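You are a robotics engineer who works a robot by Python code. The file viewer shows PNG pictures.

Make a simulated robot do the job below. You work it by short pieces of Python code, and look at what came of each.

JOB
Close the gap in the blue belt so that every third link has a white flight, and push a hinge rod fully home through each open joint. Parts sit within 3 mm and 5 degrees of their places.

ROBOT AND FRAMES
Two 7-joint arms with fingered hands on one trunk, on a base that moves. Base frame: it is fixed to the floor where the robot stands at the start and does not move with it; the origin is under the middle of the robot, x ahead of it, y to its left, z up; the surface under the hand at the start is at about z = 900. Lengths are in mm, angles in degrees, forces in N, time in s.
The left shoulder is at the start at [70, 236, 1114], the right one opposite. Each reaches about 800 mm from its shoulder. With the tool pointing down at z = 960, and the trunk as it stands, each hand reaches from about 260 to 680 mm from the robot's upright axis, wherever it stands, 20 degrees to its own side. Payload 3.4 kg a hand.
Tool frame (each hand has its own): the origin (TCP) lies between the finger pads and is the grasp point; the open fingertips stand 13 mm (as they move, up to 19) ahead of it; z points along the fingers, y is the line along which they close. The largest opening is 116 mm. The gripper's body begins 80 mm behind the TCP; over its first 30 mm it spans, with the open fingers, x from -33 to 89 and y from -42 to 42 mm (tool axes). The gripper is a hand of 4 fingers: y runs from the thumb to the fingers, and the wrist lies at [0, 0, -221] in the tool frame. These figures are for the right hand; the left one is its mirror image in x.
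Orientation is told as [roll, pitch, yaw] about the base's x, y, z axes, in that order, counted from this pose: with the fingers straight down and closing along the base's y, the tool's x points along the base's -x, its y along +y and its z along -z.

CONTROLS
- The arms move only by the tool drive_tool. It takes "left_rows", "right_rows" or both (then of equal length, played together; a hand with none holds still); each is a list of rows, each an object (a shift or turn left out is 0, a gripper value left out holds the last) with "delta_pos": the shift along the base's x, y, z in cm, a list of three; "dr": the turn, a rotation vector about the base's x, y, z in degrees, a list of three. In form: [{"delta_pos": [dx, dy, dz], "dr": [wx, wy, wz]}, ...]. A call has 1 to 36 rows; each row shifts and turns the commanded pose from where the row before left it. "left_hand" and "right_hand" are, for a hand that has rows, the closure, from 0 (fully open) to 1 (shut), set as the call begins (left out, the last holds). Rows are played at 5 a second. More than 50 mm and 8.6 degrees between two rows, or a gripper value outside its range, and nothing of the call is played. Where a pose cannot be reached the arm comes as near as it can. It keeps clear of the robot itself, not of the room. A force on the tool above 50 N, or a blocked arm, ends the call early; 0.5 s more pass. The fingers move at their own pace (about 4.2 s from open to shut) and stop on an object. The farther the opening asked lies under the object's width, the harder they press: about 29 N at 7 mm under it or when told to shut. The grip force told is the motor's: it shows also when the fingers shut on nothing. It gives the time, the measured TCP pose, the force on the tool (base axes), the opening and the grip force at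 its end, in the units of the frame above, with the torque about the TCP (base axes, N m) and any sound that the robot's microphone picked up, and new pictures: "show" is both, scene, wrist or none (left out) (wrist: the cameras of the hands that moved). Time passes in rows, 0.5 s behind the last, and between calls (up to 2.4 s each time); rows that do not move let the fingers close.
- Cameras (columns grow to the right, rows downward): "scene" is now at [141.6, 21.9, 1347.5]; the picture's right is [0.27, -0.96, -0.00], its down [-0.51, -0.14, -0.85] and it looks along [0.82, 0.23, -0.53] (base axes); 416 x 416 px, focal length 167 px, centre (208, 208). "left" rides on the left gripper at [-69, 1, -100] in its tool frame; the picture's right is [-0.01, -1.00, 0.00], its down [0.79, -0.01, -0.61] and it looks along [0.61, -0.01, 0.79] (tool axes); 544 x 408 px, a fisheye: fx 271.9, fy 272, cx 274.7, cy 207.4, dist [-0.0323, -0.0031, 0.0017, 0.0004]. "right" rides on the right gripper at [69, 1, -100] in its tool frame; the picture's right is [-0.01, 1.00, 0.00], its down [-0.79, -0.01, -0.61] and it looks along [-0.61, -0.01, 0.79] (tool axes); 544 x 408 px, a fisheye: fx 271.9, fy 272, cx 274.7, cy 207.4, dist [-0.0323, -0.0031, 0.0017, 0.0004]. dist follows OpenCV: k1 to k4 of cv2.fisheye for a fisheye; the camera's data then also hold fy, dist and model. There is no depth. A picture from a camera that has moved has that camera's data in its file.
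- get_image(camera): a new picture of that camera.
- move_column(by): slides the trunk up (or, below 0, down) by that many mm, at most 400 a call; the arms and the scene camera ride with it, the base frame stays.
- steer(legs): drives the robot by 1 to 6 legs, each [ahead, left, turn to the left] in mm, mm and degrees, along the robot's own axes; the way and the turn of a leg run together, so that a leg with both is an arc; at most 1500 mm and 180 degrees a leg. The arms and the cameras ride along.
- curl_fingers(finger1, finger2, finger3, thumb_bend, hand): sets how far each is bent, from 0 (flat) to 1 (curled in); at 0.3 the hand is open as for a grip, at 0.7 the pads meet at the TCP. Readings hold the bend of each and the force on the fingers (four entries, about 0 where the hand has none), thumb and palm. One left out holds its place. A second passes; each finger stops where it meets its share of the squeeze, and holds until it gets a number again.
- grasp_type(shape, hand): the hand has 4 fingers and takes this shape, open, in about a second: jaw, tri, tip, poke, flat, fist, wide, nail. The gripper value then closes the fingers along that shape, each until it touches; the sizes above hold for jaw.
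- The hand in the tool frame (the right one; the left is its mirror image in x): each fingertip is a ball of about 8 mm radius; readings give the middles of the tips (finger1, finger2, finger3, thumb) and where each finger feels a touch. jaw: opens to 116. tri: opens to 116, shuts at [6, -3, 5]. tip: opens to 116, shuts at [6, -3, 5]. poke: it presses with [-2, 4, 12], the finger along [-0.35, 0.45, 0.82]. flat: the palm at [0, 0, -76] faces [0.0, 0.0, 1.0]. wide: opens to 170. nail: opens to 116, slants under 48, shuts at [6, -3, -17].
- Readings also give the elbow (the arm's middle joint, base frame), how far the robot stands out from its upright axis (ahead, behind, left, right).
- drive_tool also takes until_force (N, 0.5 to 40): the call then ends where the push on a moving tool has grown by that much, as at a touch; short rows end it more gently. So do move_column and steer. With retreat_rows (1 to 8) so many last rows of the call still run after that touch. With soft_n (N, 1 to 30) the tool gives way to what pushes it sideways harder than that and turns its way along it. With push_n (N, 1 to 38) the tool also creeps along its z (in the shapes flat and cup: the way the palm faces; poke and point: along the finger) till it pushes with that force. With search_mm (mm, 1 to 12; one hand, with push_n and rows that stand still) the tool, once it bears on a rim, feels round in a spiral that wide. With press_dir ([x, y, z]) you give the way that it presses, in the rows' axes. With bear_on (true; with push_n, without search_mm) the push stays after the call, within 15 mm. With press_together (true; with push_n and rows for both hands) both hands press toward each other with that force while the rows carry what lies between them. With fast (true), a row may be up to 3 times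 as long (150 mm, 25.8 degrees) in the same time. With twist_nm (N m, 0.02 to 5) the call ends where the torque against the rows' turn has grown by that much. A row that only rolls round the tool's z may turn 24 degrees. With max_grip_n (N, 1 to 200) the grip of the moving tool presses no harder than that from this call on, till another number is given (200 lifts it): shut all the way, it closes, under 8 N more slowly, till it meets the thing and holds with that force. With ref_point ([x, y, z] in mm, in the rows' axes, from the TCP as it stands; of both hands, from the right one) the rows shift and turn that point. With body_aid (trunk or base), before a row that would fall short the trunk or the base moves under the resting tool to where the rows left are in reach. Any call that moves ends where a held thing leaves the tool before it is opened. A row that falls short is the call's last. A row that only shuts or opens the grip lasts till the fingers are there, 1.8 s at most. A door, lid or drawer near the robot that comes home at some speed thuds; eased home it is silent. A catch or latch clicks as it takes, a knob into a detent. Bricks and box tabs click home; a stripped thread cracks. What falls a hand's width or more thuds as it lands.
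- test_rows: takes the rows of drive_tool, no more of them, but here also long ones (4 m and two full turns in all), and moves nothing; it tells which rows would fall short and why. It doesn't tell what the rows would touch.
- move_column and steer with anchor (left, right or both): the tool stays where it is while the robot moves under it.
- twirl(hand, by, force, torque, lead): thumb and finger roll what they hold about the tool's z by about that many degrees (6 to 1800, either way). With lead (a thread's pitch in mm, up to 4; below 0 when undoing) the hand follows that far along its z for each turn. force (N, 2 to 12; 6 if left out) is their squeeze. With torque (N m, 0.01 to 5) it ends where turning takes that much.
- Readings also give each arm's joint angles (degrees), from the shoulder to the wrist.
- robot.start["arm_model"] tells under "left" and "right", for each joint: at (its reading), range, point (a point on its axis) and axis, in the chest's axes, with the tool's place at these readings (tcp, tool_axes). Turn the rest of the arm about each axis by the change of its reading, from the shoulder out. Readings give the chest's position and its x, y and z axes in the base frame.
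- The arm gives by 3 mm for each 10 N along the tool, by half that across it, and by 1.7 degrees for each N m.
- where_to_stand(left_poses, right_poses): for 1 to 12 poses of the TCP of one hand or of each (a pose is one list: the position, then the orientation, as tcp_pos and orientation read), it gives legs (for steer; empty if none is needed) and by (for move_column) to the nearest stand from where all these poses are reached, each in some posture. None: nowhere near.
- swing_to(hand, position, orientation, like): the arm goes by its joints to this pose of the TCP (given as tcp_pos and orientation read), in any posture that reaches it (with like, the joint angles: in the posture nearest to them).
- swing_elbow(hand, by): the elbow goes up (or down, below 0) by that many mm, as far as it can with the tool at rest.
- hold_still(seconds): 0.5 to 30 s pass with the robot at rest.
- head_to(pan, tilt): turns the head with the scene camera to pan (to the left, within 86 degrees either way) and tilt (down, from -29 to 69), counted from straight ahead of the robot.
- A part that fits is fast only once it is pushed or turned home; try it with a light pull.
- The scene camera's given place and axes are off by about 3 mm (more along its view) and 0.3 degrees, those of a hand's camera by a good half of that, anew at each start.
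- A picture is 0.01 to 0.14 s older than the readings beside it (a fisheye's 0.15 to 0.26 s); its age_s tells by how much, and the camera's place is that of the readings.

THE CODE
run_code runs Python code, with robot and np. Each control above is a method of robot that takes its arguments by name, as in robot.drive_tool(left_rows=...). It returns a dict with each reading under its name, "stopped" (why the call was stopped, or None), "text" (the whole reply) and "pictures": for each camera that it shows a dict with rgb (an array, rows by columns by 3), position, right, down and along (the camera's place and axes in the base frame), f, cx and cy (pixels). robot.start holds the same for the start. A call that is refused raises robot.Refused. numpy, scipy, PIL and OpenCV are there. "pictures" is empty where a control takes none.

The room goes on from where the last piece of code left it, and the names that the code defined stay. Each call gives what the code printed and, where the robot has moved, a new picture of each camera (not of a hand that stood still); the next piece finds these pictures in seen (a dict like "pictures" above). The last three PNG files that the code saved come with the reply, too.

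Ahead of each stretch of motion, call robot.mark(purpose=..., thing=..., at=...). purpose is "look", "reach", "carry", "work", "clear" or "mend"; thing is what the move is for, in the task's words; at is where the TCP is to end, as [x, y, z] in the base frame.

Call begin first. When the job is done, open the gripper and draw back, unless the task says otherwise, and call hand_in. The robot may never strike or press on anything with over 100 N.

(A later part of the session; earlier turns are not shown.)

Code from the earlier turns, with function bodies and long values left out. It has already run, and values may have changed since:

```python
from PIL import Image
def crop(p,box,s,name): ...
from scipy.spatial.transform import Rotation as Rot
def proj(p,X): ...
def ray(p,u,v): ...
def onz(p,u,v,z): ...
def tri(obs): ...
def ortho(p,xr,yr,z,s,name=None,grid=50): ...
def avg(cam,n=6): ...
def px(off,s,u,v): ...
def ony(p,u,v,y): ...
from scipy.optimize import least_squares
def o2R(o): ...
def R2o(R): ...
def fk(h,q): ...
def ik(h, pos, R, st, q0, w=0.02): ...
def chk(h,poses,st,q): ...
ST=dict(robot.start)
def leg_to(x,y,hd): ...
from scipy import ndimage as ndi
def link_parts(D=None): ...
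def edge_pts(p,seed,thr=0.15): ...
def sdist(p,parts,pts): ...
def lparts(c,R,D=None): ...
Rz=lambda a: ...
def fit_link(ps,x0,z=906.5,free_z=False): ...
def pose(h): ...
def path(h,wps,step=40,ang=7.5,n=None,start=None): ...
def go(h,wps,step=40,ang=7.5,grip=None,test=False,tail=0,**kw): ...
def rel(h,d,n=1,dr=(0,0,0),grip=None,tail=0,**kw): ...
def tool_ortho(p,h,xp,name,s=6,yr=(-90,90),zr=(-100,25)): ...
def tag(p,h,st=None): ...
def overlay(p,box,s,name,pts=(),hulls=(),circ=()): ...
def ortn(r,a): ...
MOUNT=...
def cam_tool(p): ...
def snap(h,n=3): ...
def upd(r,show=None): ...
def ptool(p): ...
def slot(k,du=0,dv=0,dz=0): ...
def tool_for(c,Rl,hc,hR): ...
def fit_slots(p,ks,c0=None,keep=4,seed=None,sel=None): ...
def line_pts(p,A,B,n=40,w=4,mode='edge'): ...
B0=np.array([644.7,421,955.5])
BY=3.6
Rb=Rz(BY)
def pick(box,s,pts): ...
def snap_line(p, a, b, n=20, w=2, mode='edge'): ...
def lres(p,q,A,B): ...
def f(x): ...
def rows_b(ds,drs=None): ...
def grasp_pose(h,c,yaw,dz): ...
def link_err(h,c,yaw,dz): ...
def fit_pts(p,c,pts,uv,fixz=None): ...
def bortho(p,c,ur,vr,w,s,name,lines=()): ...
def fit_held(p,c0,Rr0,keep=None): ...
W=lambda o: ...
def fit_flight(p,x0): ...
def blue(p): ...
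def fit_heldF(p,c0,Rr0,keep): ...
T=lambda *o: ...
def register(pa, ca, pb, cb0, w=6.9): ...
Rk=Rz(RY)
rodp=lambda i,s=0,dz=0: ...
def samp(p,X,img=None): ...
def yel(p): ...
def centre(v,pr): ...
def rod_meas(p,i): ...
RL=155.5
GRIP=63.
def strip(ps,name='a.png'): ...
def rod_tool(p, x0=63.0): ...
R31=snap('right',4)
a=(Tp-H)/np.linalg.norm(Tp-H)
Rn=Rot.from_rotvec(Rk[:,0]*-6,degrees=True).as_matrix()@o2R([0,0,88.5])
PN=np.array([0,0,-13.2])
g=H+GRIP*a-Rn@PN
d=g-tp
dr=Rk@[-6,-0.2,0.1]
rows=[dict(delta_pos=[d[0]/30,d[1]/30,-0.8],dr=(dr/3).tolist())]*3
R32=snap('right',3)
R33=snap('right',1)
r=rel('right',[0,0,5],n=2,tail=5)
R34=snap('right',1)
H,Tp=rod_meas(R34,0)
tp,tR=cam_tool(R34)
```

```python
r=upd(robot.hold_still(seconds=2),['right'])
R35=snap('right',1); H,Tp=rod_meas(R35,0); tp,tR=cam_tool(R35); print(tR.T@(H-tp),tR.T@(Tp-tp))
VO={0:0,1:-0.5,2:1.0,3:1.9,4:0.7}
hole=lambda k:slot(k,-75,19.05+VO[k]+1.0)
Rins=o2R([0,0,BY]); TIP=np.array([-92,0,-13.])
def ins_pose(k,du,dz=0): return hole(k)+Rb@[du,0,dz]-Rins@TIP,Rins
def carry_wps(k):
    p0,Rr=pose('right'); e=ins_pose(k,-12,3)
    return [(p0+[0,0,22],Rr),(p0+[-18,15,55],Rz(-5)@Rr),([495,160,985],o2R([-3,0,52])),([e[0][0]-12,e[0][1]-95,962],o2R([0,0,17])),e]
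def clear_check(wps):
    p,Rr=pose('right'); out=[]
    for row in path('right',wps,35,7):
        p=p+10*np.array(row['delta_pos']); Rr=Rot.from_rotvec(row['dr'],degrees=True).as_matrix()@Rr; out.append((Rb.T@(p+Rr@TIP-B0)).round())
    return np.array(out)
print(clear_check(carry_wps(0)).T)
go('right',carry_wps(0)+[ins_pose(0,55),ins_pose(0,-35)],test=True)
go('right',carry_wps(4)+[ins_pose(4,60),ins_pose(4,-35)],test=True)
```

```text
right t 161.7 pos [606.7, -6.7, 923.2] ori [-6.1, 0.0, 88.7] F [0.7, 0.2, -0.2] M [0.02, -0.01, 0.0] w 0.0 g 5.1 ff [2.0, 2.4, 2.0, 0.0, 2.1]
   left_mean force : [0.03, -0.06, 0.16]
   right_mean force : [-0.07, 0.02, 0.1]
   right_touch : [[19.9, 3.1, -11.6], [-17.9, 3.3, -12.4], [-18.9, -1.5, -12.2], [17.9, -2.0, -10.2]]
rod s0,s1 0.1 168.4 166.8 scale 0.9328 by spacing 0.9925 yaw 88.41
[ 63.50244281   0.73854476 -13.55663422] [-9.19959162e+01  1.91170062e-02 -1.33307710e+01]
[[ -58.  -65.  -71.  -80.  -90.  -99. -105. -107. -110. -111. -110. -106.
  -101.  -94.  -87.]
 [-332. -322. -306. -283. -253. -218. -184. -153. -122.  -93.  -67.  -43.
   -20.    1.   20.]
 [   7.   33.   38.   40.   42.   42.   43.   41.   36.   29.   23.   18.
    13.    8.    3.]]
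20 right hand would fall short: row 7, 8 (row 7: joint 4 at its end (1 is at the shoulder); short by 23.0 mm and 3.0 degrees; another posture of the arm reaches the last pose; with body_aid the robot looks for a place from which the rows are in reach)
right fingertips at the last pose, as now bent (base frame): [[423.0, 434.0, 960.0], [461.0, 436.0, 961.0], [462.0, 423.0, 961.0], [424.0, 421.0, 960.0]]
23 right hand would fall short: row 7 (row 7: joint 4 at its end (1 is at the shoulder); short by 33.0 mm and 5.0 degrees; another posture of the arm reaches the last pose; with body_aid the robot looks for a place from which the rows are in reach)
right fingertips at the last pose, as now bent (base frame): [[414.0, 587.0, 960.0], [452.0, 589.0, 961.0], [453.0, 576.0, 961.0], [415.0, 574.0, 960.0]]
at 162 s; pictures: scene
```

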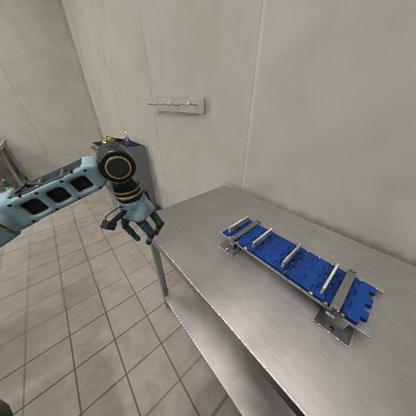

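```python
def carry_wps(k):
    p0,Rr=pose('right'); e=ins_pose(k,-12,3)
    return [(p0+[0,0,22],Rr),(p0+[-10,15,60],Rz(-5)@Rr),([565,160,1002],o2R([-3,0,54])),([490,320,1000],o2R([0,0,22])),(e[0]+[-3,-22,25],o2R([0,0,6])),e]
print(clear_check(carry_wps(0)).T)
t=robot.test_rows(right_rows=path('right',carry_wps(0),35,7))['text']; print(t[:200])
if t.startswith('every'):
    robot.mark(purpose='carry',thing='first hinge rod',at=ins_pose(0,-12,3)[0].round().tolist())
    r=go('right',carry_wps(0),step=35,ang=7,tail=1); print(r['right_joint angles'])
    R36=snap('right',3); overlay(R36,(195,270,355,345),9,'a.png',pts=proj(R36,[hole(0),hole(1),hole(0)-Rb@[0,38.1,0]]))
```

```text
[[ -58.  -59.  -57.  -52.  -46.  -41.  -38.  -41.  -50.  -61.  -70.  -78.
   -86.  -91.  -91.  -87.]
 [-333. -324. -310. -286. -254. -217. -182. -152. -123.  -96.  -72.  -48.
   -26.   -7.    7.   20.]
 [   6.   33.   44.   51.   56.   59.   60.   60.   59.   59.   58.   56.
    47.   36.   23.    3.]]
every row is in reach
right fingertips at the last pose, as now bent (base frame): [[446.0, 435.0, 963.0], [484.0, 438.0, 964.0], [485.0, 425.0, 964.0], [447.0, 423.0, 963.0]]
right t 166.5 pos [465.7, 429.0, 945.8] ori [-0.3, 0.0, 3.7] F [0.2, 1.3, -0.3] M [-0.01, -0.02, -0.02] w 0.0 g 2.4 ff [0.0, 0.0, 0.0, 0.0, 0.0]
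[92.2, 37.1, -93.9, 111.2, 90.6, -87.1, 17.2]
at 167 s; pictures: scene, right, a.png
```

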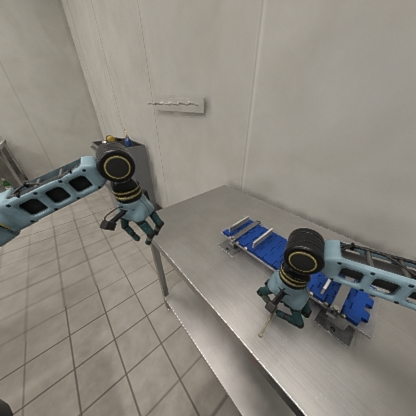

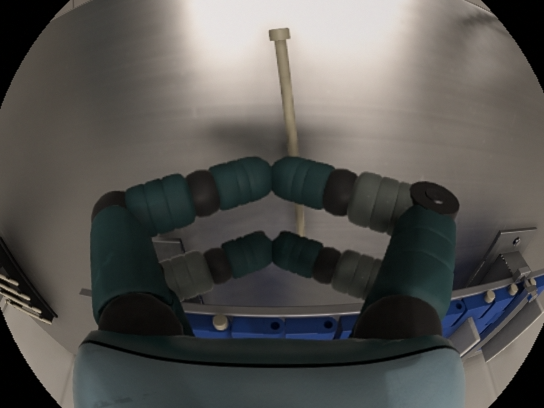

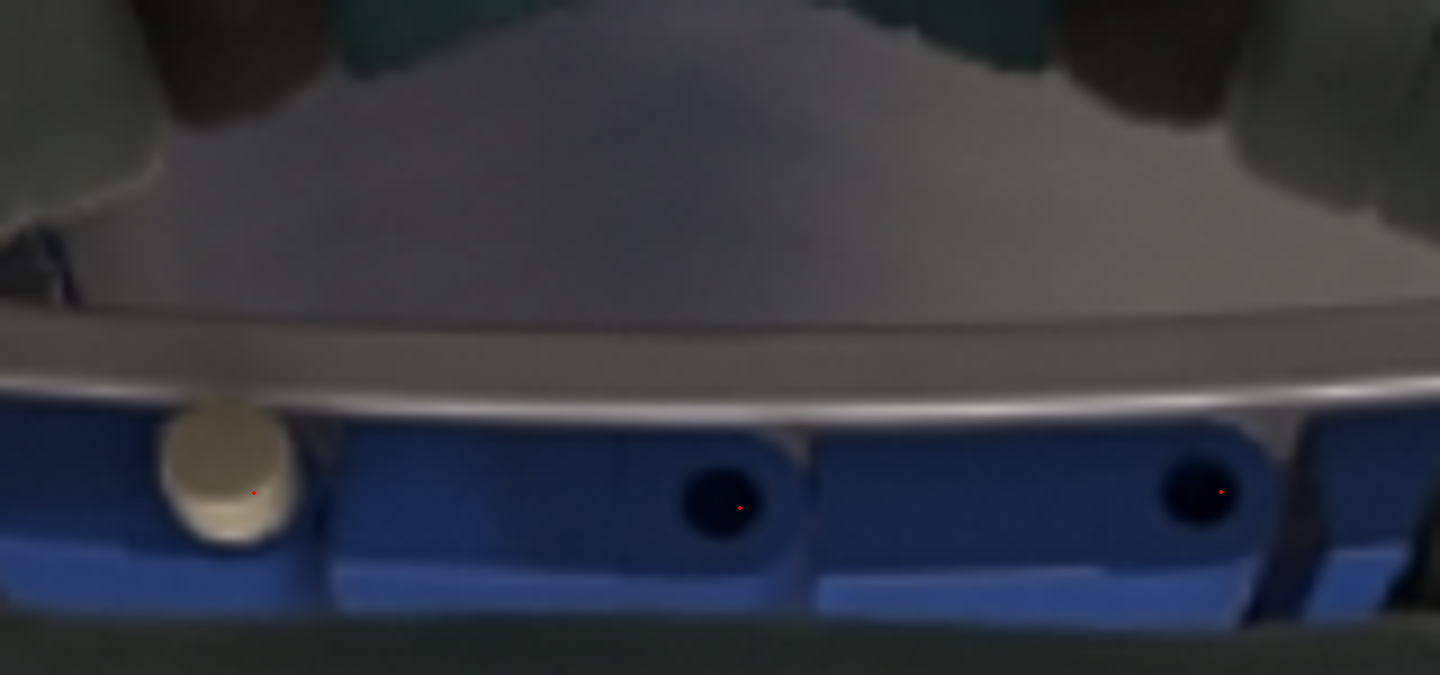

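```python
R37=snap('right',3); S5=avg('scene',3)
overlay(R37,(220,15,350,300),4.5,'a.png'); crop(S5,(230,270,330,350),12,'b.png')
ortho(R37,(380,590),(400,500),904,6,'c.png',grid=10)
print(ST['text'][-900:])
```

```text
, -102.4, -52.4]
left_elbow: [-57.2, 753.6, 1208.2]
right_tcp_pos: [465.7, 429.0, 945.8]
right_orientation: [-0.3, 0.0, 3.7]
right_force: [0.2, 1.3, -0.3]
right_moment: [-0.01, -0.02, -0.02]
right_gripper_width: 0.0
right_grip_force: 2.4
right_shape: nail
right_bend: [0.76, 0.76, 0.76, 0.54]
right_finger forces: [0.0, 0.0, 0.0, 0.0, 0.0, 0.1]
right_fingertips: [[18.8, 7.1, -17.9], [-18.6, 6.3, -18.6], [-19.7, -5.8, -18.6], [18.8, -5.9, -18.2]]
right_joint angles: [92.2, 37.1, -93.9, 111.2, 90.6, -87.1, 17.2]
right_elbow: [544.8, 132.5, 1185.8]
right joints allow a turn about the tool's z of: [150.0, -180.0]
trunk travel left (down, up): [-684.0, 256.0]
robot x, y, heading: [68.3, 255.8, 36.8]
stands out: [481.0, 263.0, 548.0, 438.0]
chest position: [76.2, 255.5, 1175.8]
chest axes: [[0.8003, 0.5996, -0.0026], [-0.5996, 0.8003, -0.0007], [0.0017, 0.0021, 1.0]]
head pan, tilt: [15.7, 31.9]
at 167 s; pictures: a.png, b.png, c.png
```

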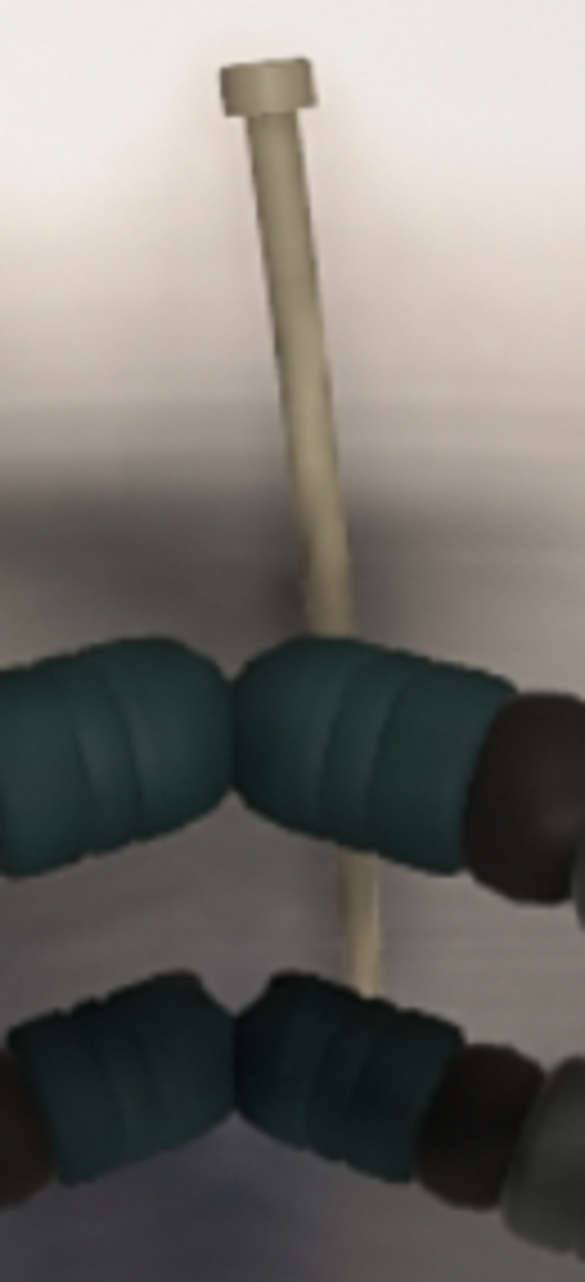

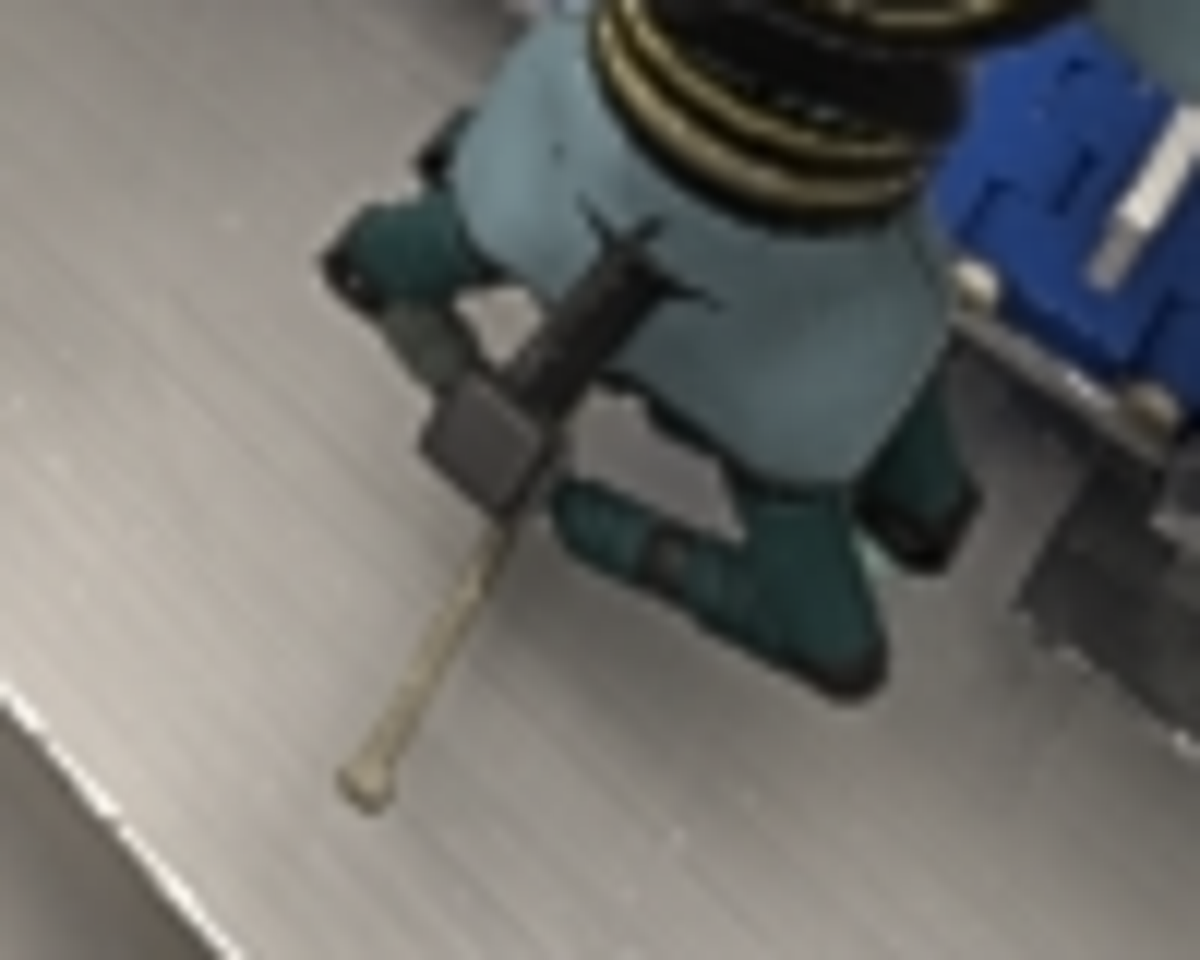

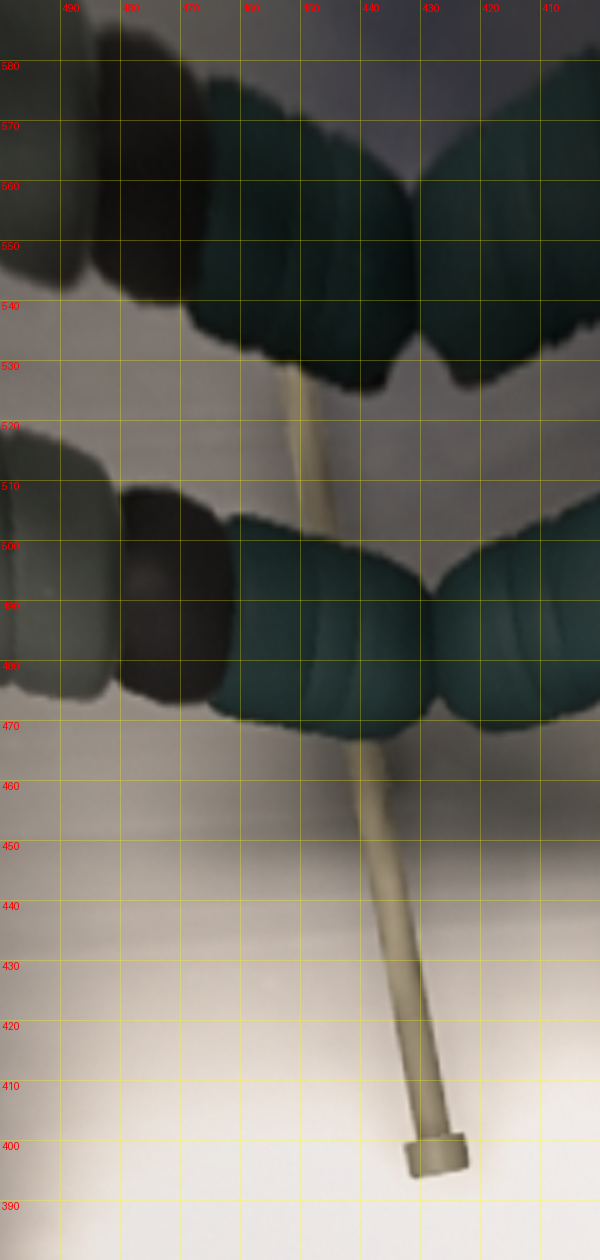

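```python
def rod_gen(p,o,yaw,hw=8):
    Rq=Rz(yaw); Y=yel(p); v=np.arange(-hw,hw+.01,0.1); ss=np.array([10,16,22,28,34,66,72,128,136,144])
    cs=[centre(v,np.mean([samp(p,o+np.stack([v*0+s+k,v,v*0],1)@Rq.T,Y) for k in(-1.5,0,1.5)],0)) for s in ss]
    k=least_squares(lambda k:k[0]+k[1]*ss-cs,[np.median(cs),0],loss='cauchy',f_scale=0.3).x
    s=np.arange(-12,175,0.1); X=o+np.stack([s,k[0]+k[1]*s,s*0],1)@Rq.T; dg=np.gradient(ndi.gaussian_filter1d(samp(p,X),3)); dy=np.gradient(ndi.gaussian_filter1d(samp(p,X,Y),4))
    s0=s[np.argmax(np.where(s<8,dy,-9))]; s0=s[np.argmax(np.where(abs(s-s0)<1.2,abs(dg),0))]
    s1=s[np.argmin(np.where(s>143,dy,9))]; s1=s[np.argmax(np.where(abs(s-s1)<2.6,abs(dg),0))]
    H=o+Rq@[s0,k[0]+k[1]*s0,0]; Tp=o+Rq@[s1,k[0]+k[1]*s1,0]; sc=RL/(s1-s0); C=p['position']; H,Tp=C+(H-C)*sc,C+(Tp-C)*sc
    tp,tR=cam_tool(p); print('rod in tool',(tR.T@(H-tp)).round(2),(tR.T@(Tp-tp)).round(2),'world z',H[2].round(1)); return H,Tp
o=np.array([394.5,426.8,904.]); tp,tR=cam_tool(R37)
robot.mark(purpose='mend',thing='first hinge rod',at=[457,438,892])
g=o+Rz(10)@[66,0,-12+10]
r=rel('right',g-tp,n=5,dr=(0,0,10-R2o(tR)[2]),grip=0.86,tail=1)
R38=snap('right',3); H,Tp=rod_gen(R38,o,10); overlay(R38,(190,30,360,345),4,'a.png',pts=proj(R38,[H,Tp]))
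```

```text
right t 168.1 pos [455.1, 437.8, 902.9] ori [0.0, 0.1, 10.2] F [-0.2, -0.2, -1.3] M [0.01, 0.04, 0.02] w 15.2 g 0.1 ff [0.0, 0.0, 0.0, 0.1, 0.1]
rod in tool [ 6.509e+01 -1.000e-02 -1.440e+00] [-90.41   1.17  -1.47] world z 903.7
at 168 s; pictures: scene, right, a.png
```

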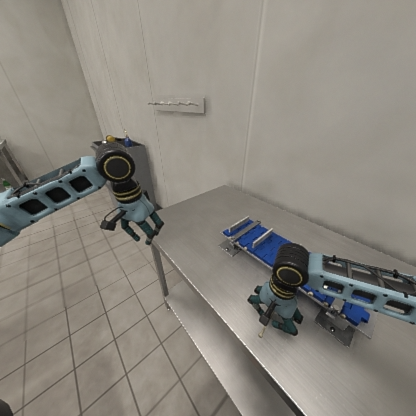

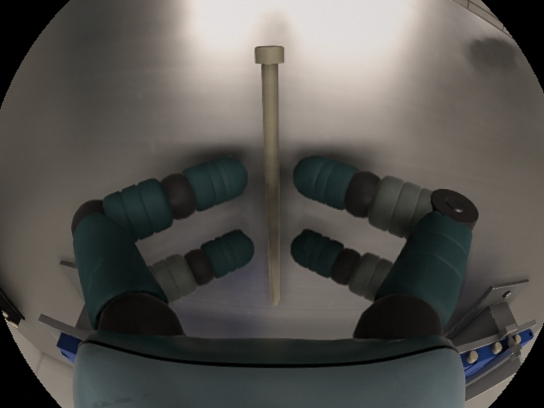

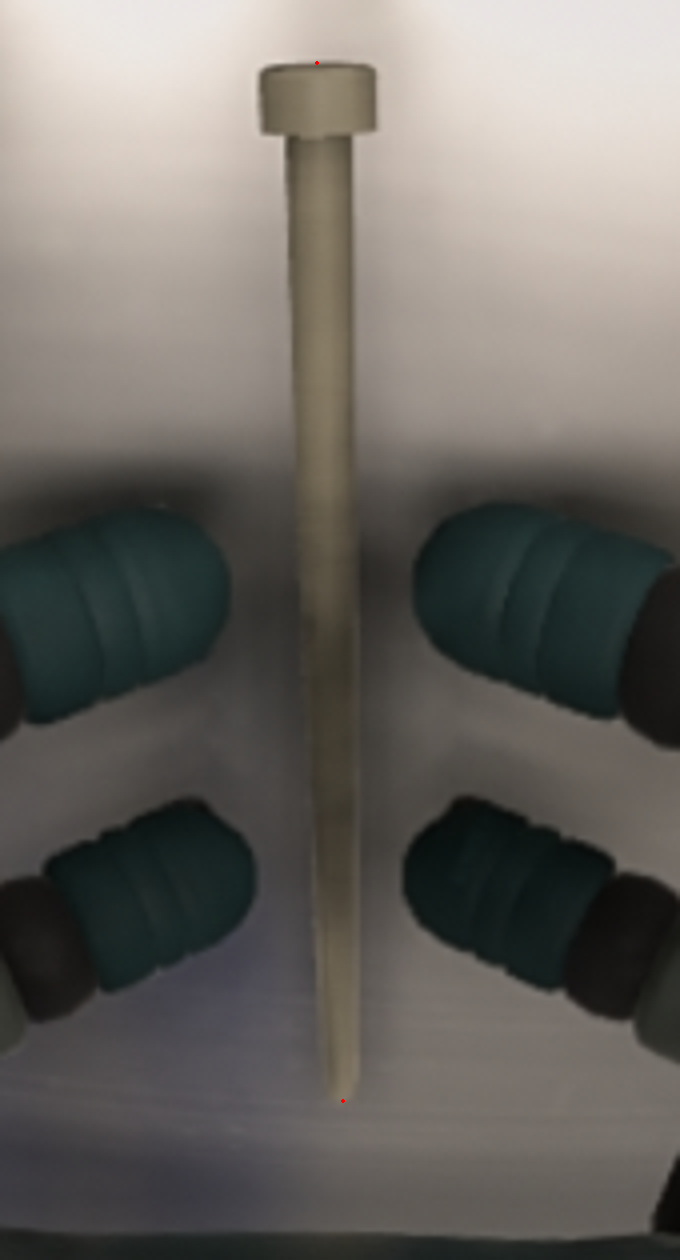

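```python
r=rel('right',Rz(10)@[4.5,0.4,-9],n=3)
r=rel('right',[0,0,0],n=4,push_n=3); print(r['right_fingertips'])
r=rel('right',[0,0,0],n=7,grip=1.0,max_grip_n=12,push_n=3); print(r['right_fingertips'])
r=rel('right',[0,0,4],n=2,tail=4); print(r['right_fingertips'])
def rod_held(s=70):
    p=snap('right',2); tp,tR=cam_tool(p); H,Tp=rod_gen(p,tp+tR@[s,0,-13],R2o(tR)[2]); return p,tR.T@(H-tp),tR.T@(Tp-tp)
R39,Ht,Tt=rod_held(); strip([R35,R38,R39])
```

```text
right t 169.0 pos [463.2, 441.1, 895.2] ori [-0.1, 0.1, 10.2] F [-0.8, -1.1, -0.4] M [-0.02, -0.01, -0.03] w 15.2 g 0.1 ff [0.0, 0.1, 0.1, 0.1, 0.0]
right t 170.2 pos [462.9, 440.0, 891.9] ori [0.0, 0.0, 10.2] F [-0.4, -1.0, 3.3] M [-0.01, 0.01, -0.01] w 15.8 g 0.1 ff [0.4, 0.7, 1.2, 0.0, 1.2]
   left_mean force : [-0.11, 0.21, -0.01]
   right_mean force : [0.05, -0.26, 1.03]
   right_touch : [[17.8, 14.6, -8.6], [-18.6, 13.4, -8.5], [-18.5, -13.9, -8.5], [17.7, -13.4, -7.3]]
[[19.1, 16.3, -16.7], [-18.7, 15.6, -17.6], [-18.6, -15.8, -16.8], [18.7, -16.0, -16.7]]
right t 172.7 pos [461.1, 440.4, 892.8] ori [0.0, 0.1, 10.2] F [-0.7, 0.5, 3.4] M [0.01, -0.01, 0.02] w 0.1 g 5.2 ff [2.2, 1.6, 1.4, 0.0, 1.8]
   left_mean force : [0.07, 0.07, 0.14]
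   right_mean force : [0.02, 0.4, 3.48]
   right_touch : [[19.1, 3.3, -14.1], [-17.6, 2.6, -13.8], [-18.9, -1.8, -14.2], [19.4, -1.8, -13.6]]
[[19.3, 7.0, -19.4], [-18.8, 6.7, -18.4], [-19.1, -7.3, -19.5], [19.5, -6.8, -19.1]]
right t 174.2 pos [461.0, 441.3, 894.6] ori [0.0, 0.1, 10.2] F [0.0, -0.2, 0.8] M [-0.01, 0.01, 0.04] w 0.0 g 12.2 ff [8.1, 8.4, 7.6, 0.1, 8.9]
   left_mean force : [0.24, 0.22, -0.22]
   right_mean force : [0.19, 0.02, -0.07]
   right_touch : [[18.6, 2.4, -9.2], [-17.8, 2.5, -10.4], [-18.5, -3.2, -9.7], [17.9, -2.2, -9.4]]
[[19.1, 6.5, -18.4], [-19.7, 6.2, -18.0], [-18.5, -5.8, -18.7], [18.9, -6.1, -18.0]]
rod in tool [ 70.11   0.54 -10.47] [-85.39   0.4  -10.84] world z 903.1
at 174 s; pictures: scene, right, a.png
```

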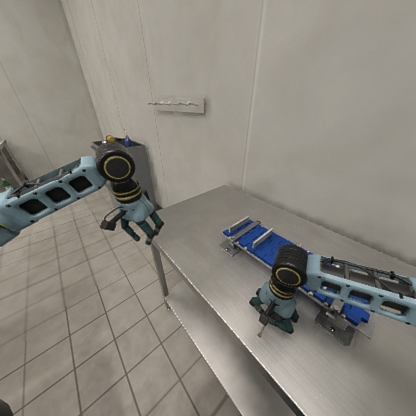

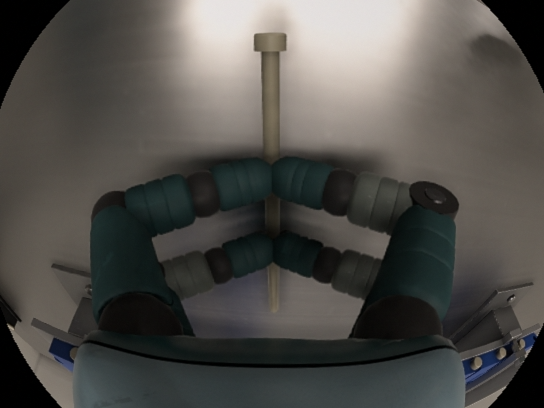

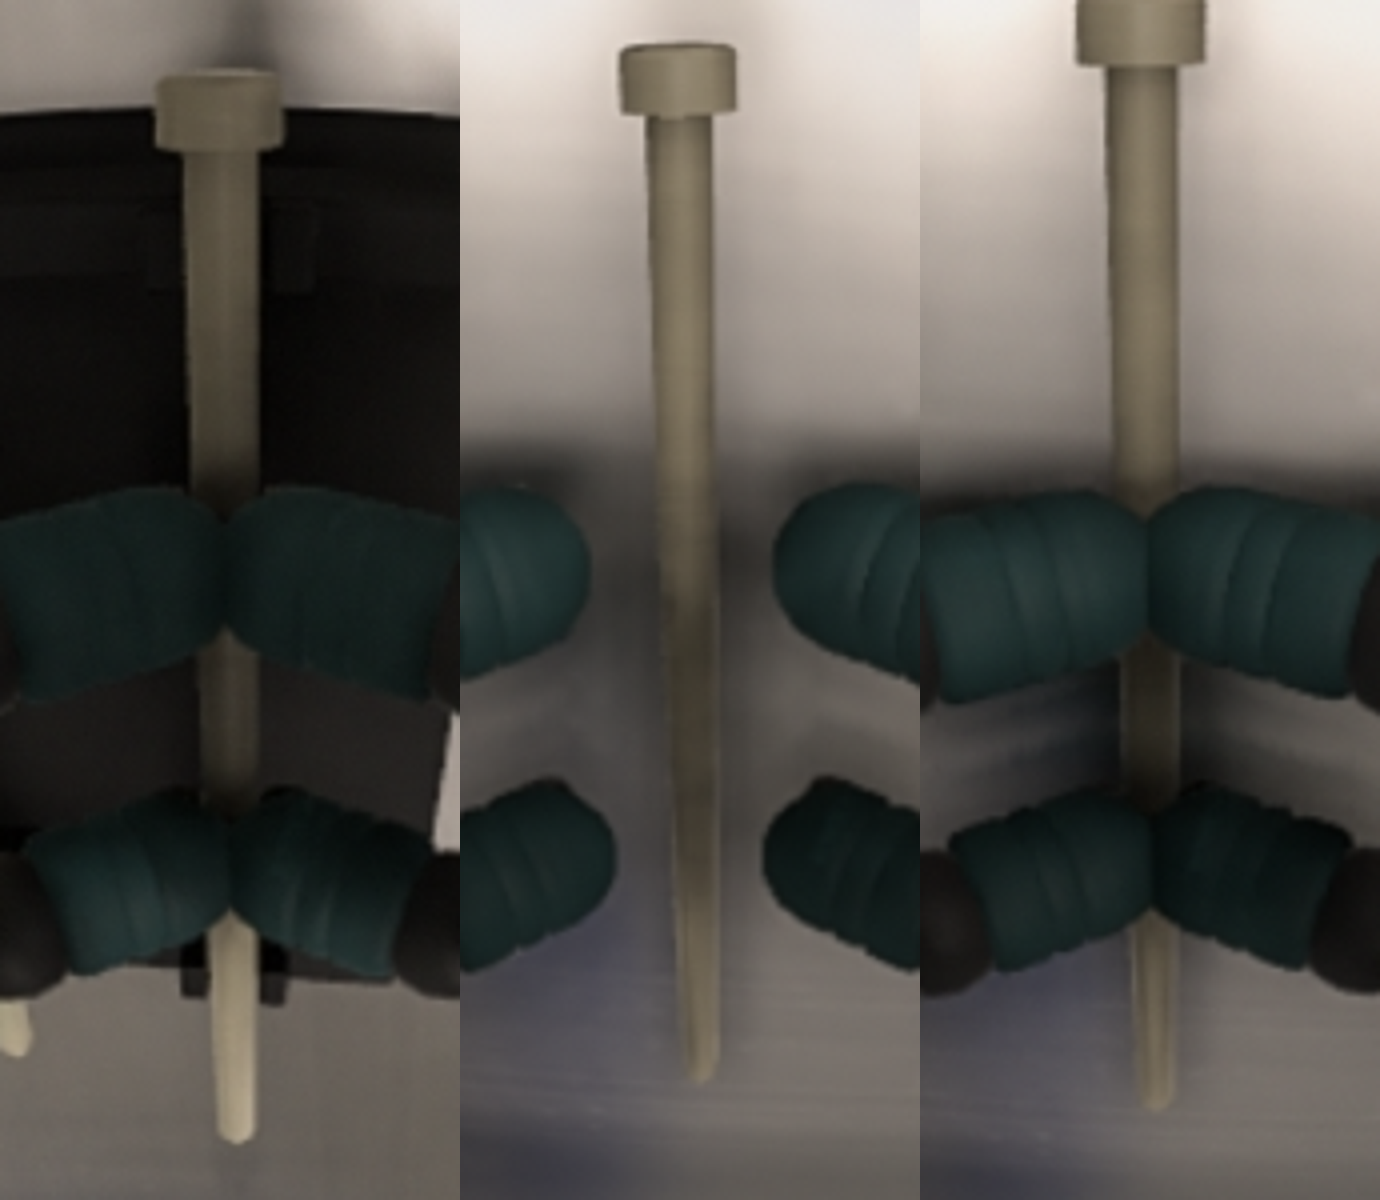

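```python
r=rel('right',[0,0,6],n=2,tail=3); print(r['right_fingertips'])
R40,Ht,Tt=rod_held()
r=upd(robot.hold_still(seconds=3),['right'])
R41,Ht,Tt=rod_held()
def strip(ps,name='a.png'):
    Image.fromarray(np.hstack([np.array(Image.fromarray(p['rgb']).crop((215,25,330,340)).resize((460,1260),Image.BICUBIC)) for p in ps])).save(name)
strip([R39,R40,R41])
```

```text
right t 175.3 pos [460.4, 441.8, 901.0] ori [-0.1, 0.1, 10.2] F [-0.1, -0.1, 0.0] M [0.05, 0.01, 0.01] w 0.0 g 11.7 ff [8.4, 8.7, 8.0, 0.0, 8.8]
   left_mean force : [-0.15, 0.23, 0.24]
   right_mean force : [0.11, 0.1, -0.01]
   right_touch : [[18.8, 2.1, -9.8], [-18.2, 3.9, -10.1], [-19.2, -3.5, -10.6], [18.1, -2.6, -9.6]]
[[19.1, 6.5, -18.4], [-19.7, 6.2, -18.0], [-18.5, -5.8, -18.7], [18.9, -6.1, -18.0]]
rod in tool [ 70.11   0.57 -10.59] [-85.39   0.43 -10.76] world z 909.9
right t 178.3 pos [460.4, 441.8, 900.9] ori [0.0, 0.1, 10.2] F [0.2, 0.3, -0.8] M [-0.02, 0.04, 0.0] w 0.0 g 11.3 ff [8.1, 9.1, 8.0, 0.0, 9.3]
   left_mean force : [-0.03, 0.03, 0.1]
   right_mean force : [0.01, 0.0, -0.08]
   right_touch : [[19.5, 2.5, -9.6], [-17.0, 3.4, -9.6], [-20.2, -3.4, -10.0], [16.9, -2.0, -9.8]]
rod in tool [ 70.11   0.63 -10.65] [-85.39   0.37 -10.82] world z 909.9
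at 178 s; pictures: scene, right, a.png
```

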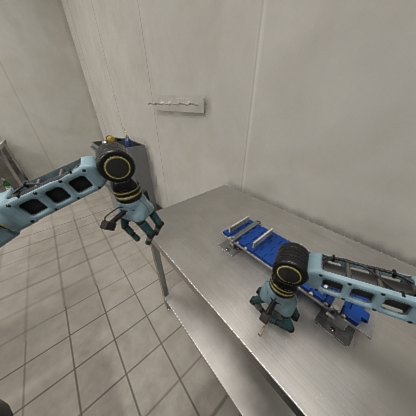

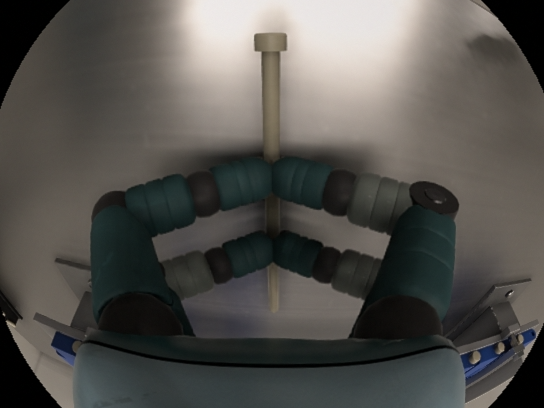

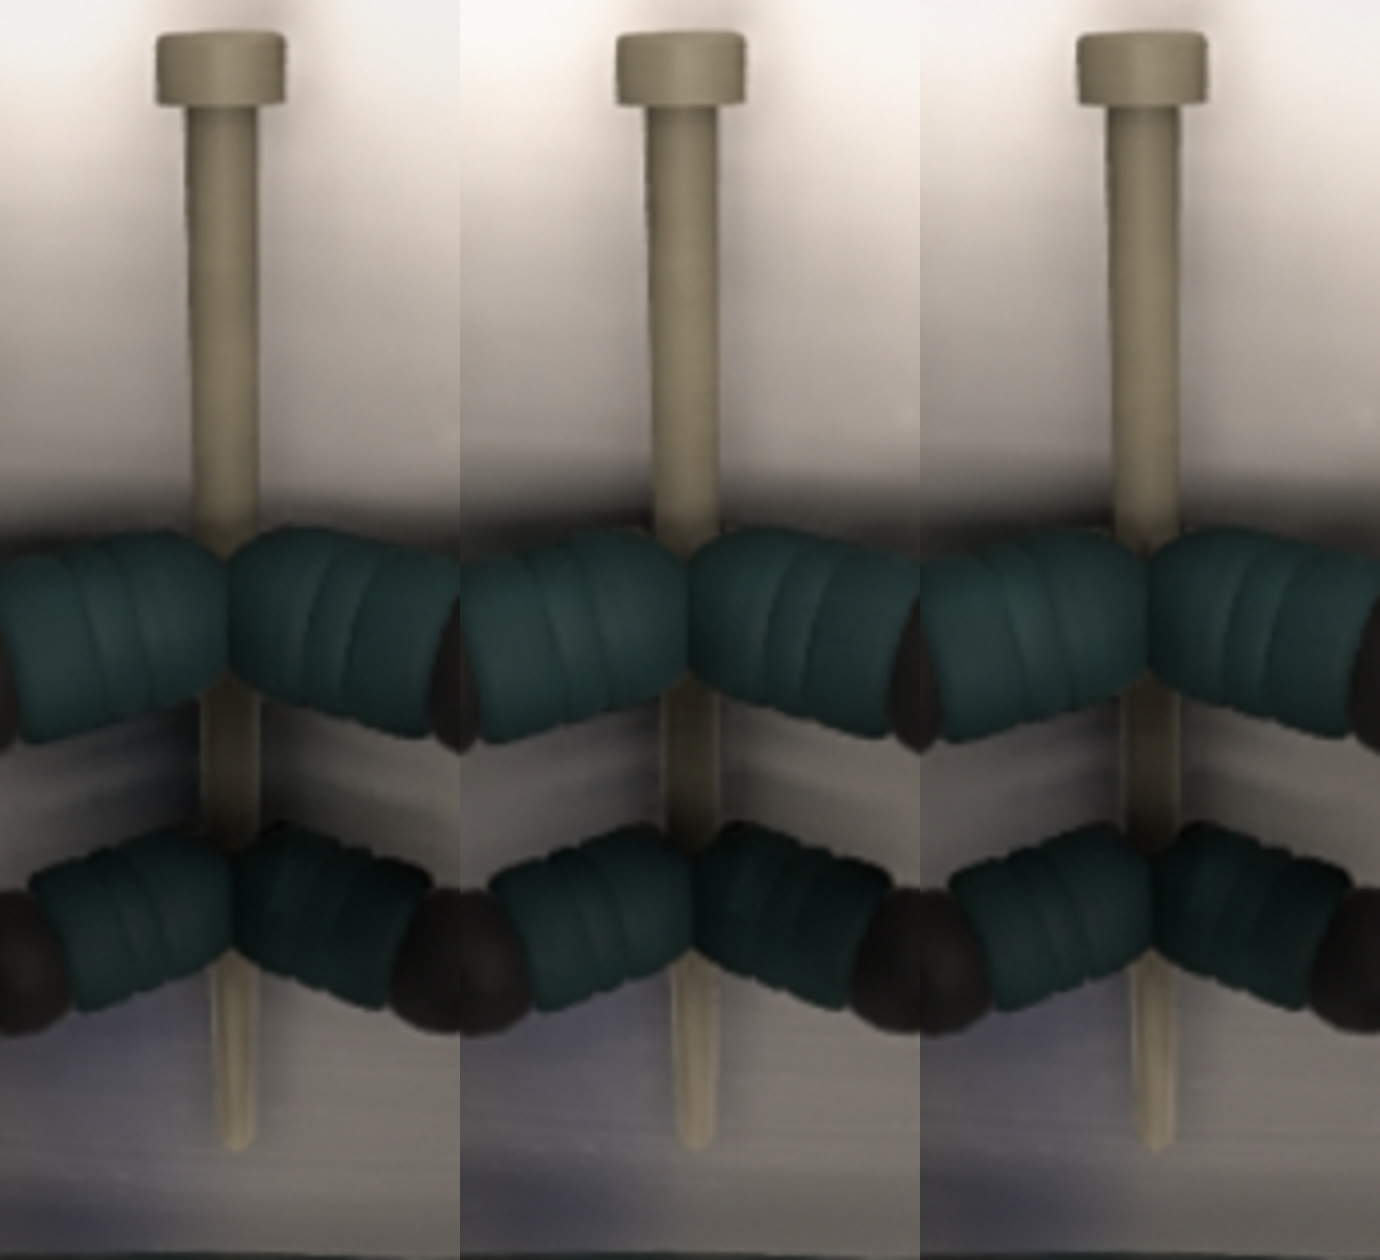

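```python
hole=lambda k:slot(k,-75+(0.6 if k else 0),19.05+VO[k]+0.5,1.1)
TIP=Tt.copy(); DM=np.array([0.9,1,-2.])
def hole_px(p,k):
    tp,tR=cam_tool(p); uv=proj(p,hole(k)-tR@DM); b=p['rgb'][...,2].astype(float); yy,xx=np.mgrid[:408,:544]
    g=ndi.gaussian_filter(b,2.0); m=np.hypot(xx-uv[0],yy-uv[1])<7; i=np.argmin(np.where(m,g,999)); c=np.array([xx.flat[i],yy.flat[i]],float)
    for _ in range(3):
        rr=np.hypot(xx-c[0],(yy-c[1])*1.12); lo=np.median(b[rr<2.5]); hi=np.median(b[(rr>5.8)&(rr<7)]); w=np.clip((hi-b)/(hi-lo)*1.4-0.2,0,1)*(rr<6.2); c=np.array([(w*xx).sum(),(w*yy).sum()])/w.sum()
    return c
def hole_tool(p,k,uv=None):
    uv=hole_px(p,k) if uv is None else uv; tp,tR=cam_tool(p); C=0.5*(p['position']+tR@DM+p['tp']+tR@MOUNT['right'][0]); d=ray(p,*uv); rng=(hole(k)-C)@d
    Ht_=MOUNT['right'][0]+tR.T@d*rng; print('hole px',np.round(uv,2),'range',round(rng,1),'miss',(Rb.T@(hole(k)-C-d*rng)).round(2)); return Ht_
robot.mark(purpose='carry',thing='first hinge rod',at=ins_pose(0,-10)[0].round().tolist())
e=ins_pose(0,-10,0)
r=go('right',[(e[0]+Rb@[-7,2,-12],Rz(1)@e[1]),e],step=8,ang=3,tail=1)
R42,Ht,Tt=rod_held(); tp,tR=cam_tool(R42); hT=hole_tool(R42,0); print('hole - tip',Rb.T@tR@(hT-Tt),R2o(tR))
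print(hole_px(R42,1))
overlay(R42,(195,270,355,345),9,'a.png',pts=[hole_px(R42,0),hole_px(R42,1),proj(ptool(R42),Tt)])
```

```text
right t 180.2 pos [474.6, 428.0, 946.8] ori [-0.2, 0.1, 3.3] F [0.7, -0.6, 0.4] M [0.03, 0.02, -0.01] w 0.0 g 11.6 ff [7.8, 9.4, 9.8, 0.0, 8.6]
   right_touch : [[18.9, 3.7, -9.8], [-17.5, 3.4, -9.4], [-19.1, -3.1, -9.9], [18.1, -2.9, -10.2]]
rod in tool [ 7.000e+01 -4.000e-02 -1.107e+01] [-8.55e+01 -4.00e-02 -1.11e+01] world z 956.5
hole px [276.9  320.18] range 188.0 miss [-1.09 -0.04 -1.99]
hole - tip [9.42593789 2.23772941 0.41001338] [-0.28599519  0.01176023  3.21002862]
[332.08428135 318.875     ]
at 180 s; pictures: scene, right, a.png
```

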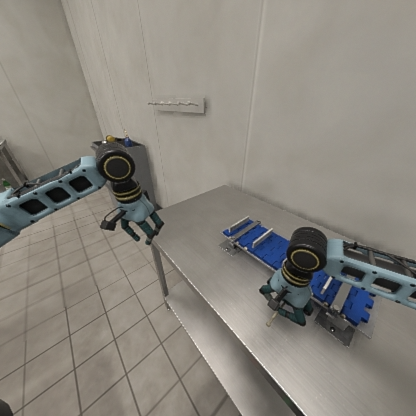

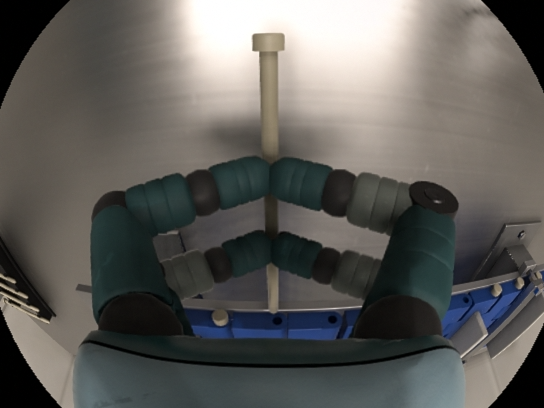

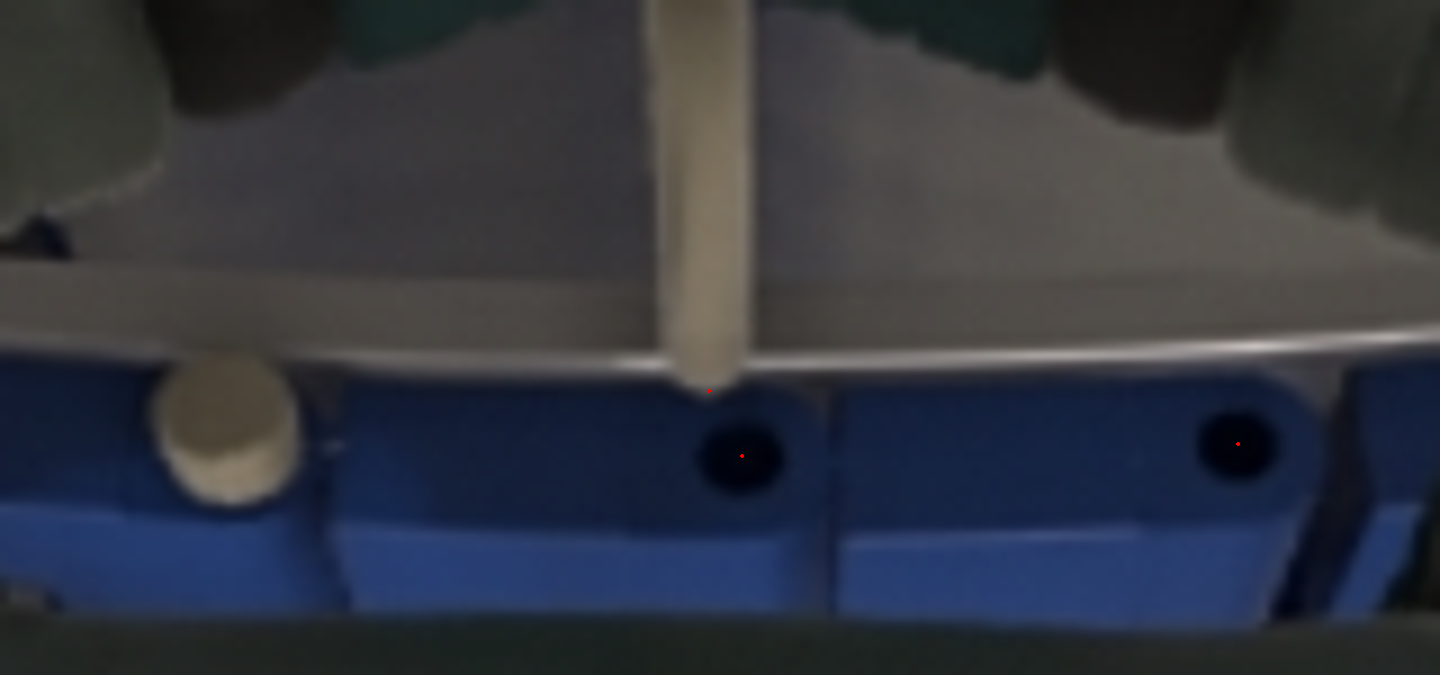

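```python
def on_face(p,uv,hT):
    tp,tR=cam_tool(p); d=ray(p,*uv); c=tp+tR@hT; return Rb.T@(p['position']+d*((c-p['position'])@Rb[:,0])/(d@Rb[:,0])-c)
print('next hole',on_face(R42,hole_px(R42,1),hT),'head',on_face(R42,px((195,270),9,222,412),hT+[6.2,0,0]))
def align(p,Ht,Tt,hT,left,n=2):
    tp,tR=cam_tool(p); a=tR@(Tt-Ht); dyaw=BY-np.degrees(np.arctan2(a[1],a[0])); dyaw=dyaw if abs(dyaw)>0.25 else 0
    d=tR@hT-Rb@[left,0,0]-Rz(dyaw)@tR@Tt; return rel('right',d,n=n,dr=(0,0,dyaw),tail=1)
r=align(R42,Ht,Tt,hT,3.5)
uv0=hole_px(R42,0)-hole_px(R42,1)
R43,Ht,Tt2=rod_held(); tp,tR=cam_tool(R43); hT=hole_tool(R43,0,hole_px(R43,1)+uv0*1.03); print('hole - tip',Rb.T@tR@(hT-Tt),R2o(tR))
overlay(R43,(235,285,345,340),13,'a.png',pts=[proj(ptool(R43),hT),proj(ptool(R43),Tt)])
```

```text
next hole [-2.24676272e-14  3.77171872e+01  5.74928614e-01] head [ 3.25831330e-14 -3.85117440e+01  6.67281634e-01]
right t 181.1 pos [480.3, 430.0, 947.4] ori [0.0, -0.1, 3.7] F [-0.1, 0.2, -0.6] M [0.0, -0.06, -0.01] w 0.0 g 11.5 ff [7.8, 9.5, 9.8, 0.0, 8.7]
   right_touch : [[18.2, 3.2, -10.6], [-17.9, 3.3, -9.9], [-18.5, -2.9, -10.9], [18.5, -2.6, -9.5]]
rod in tool [ 7.000e+01 -3.000e-02 -1.184e+01] [-8.550e+01 -3.000e-02 -1.164e+01] world z 956.2
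hole px [273.73 314.38] range 183.7 miss [-0.35  0.03 -0.61]
hole - tip [ 3.62841438  0.23896911 -0.94587907] [ 0.05746515 -0.07203894  3.81246323]
at 181 s; pictures: scene, right, a.png
```

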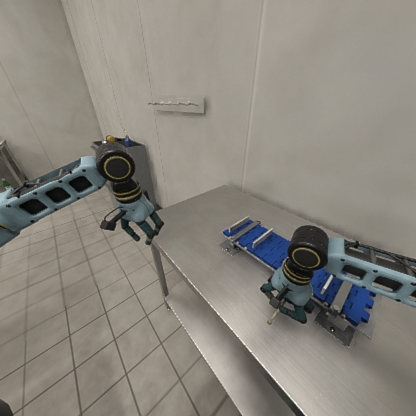

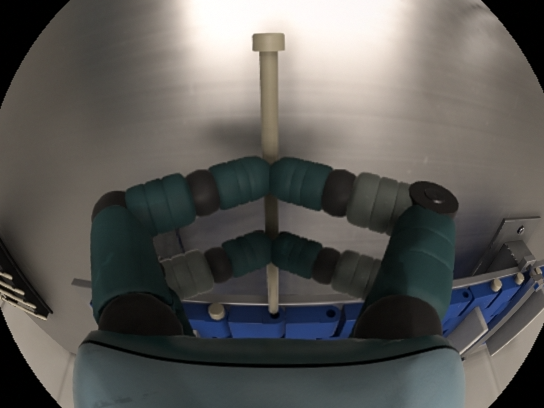

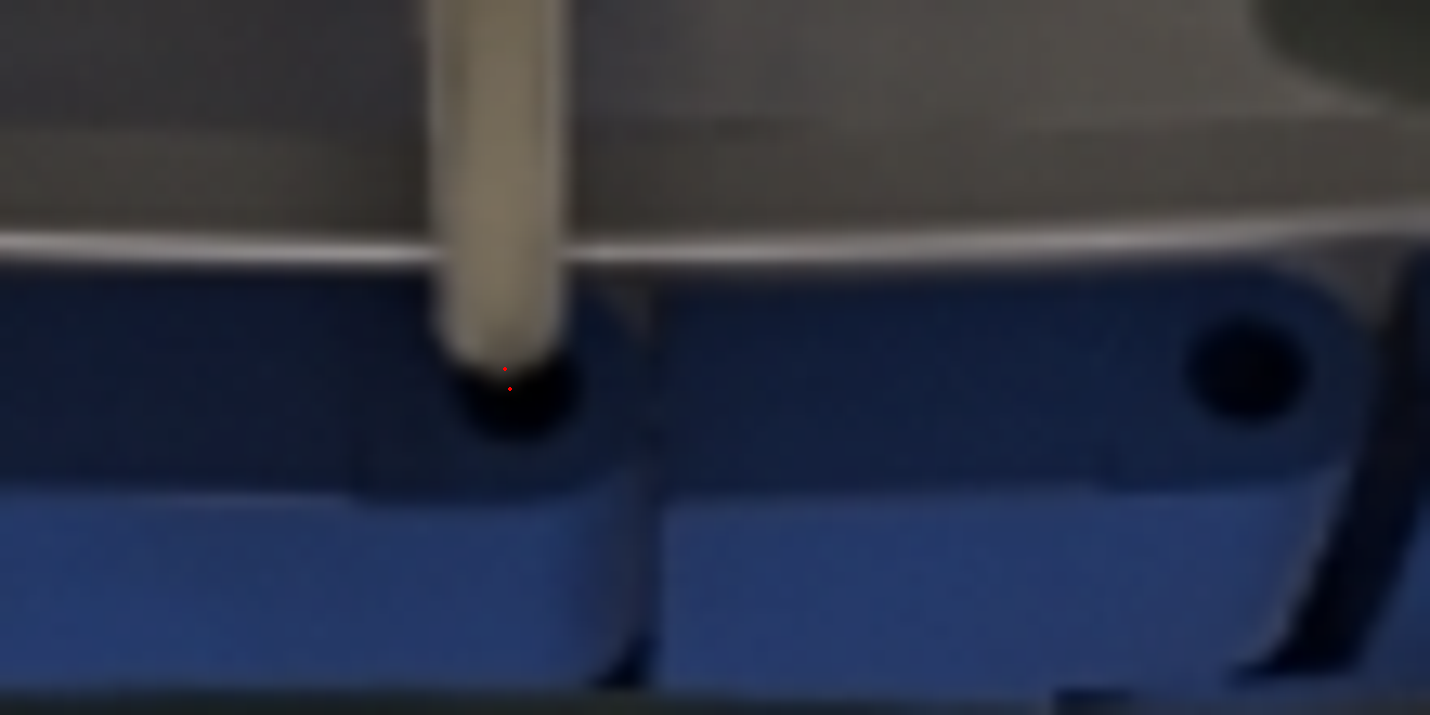

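```python
robot.mark(purpose='work',thing='first hinge rod',at=ins_pose(0,50)[0].round().tolist())
r=upd(robot.drive_tool(right_rows=rows_b([(1,0.5,-0.7)]+[(2.1,0,0)]*7+[(0,0,0)]*4),until_force=3.5),['right'])
R44=snap('right',2); overlay(R44,(235,275,345,340),11,'a.png'); strip([R43,R44],'b.png')
```

```text
right t 183.6 pos [496.1, 431.8, 946.5] ori [0.0, -0.1, 3.7] F [0.6, 0.1, 0.0] M [-0.02, -0.02, 0.01] w 0.0 g 11.8 ff [8.5, 10.3, 8.7, 0.1, 8.7]
   left_mean force : [0.08, 0.16, 0.18]
   right_mean force : [0.02, -0.09, 0.24]
   right_touch : [[19.1, 1.8, -12.5], [-18.3, 3.2, -10.4], [-18.5, -2.0, -10.6], [17.7, -2.5, -12.8]]
at 184 s; pictures: scene, right, a.png, b.png
```

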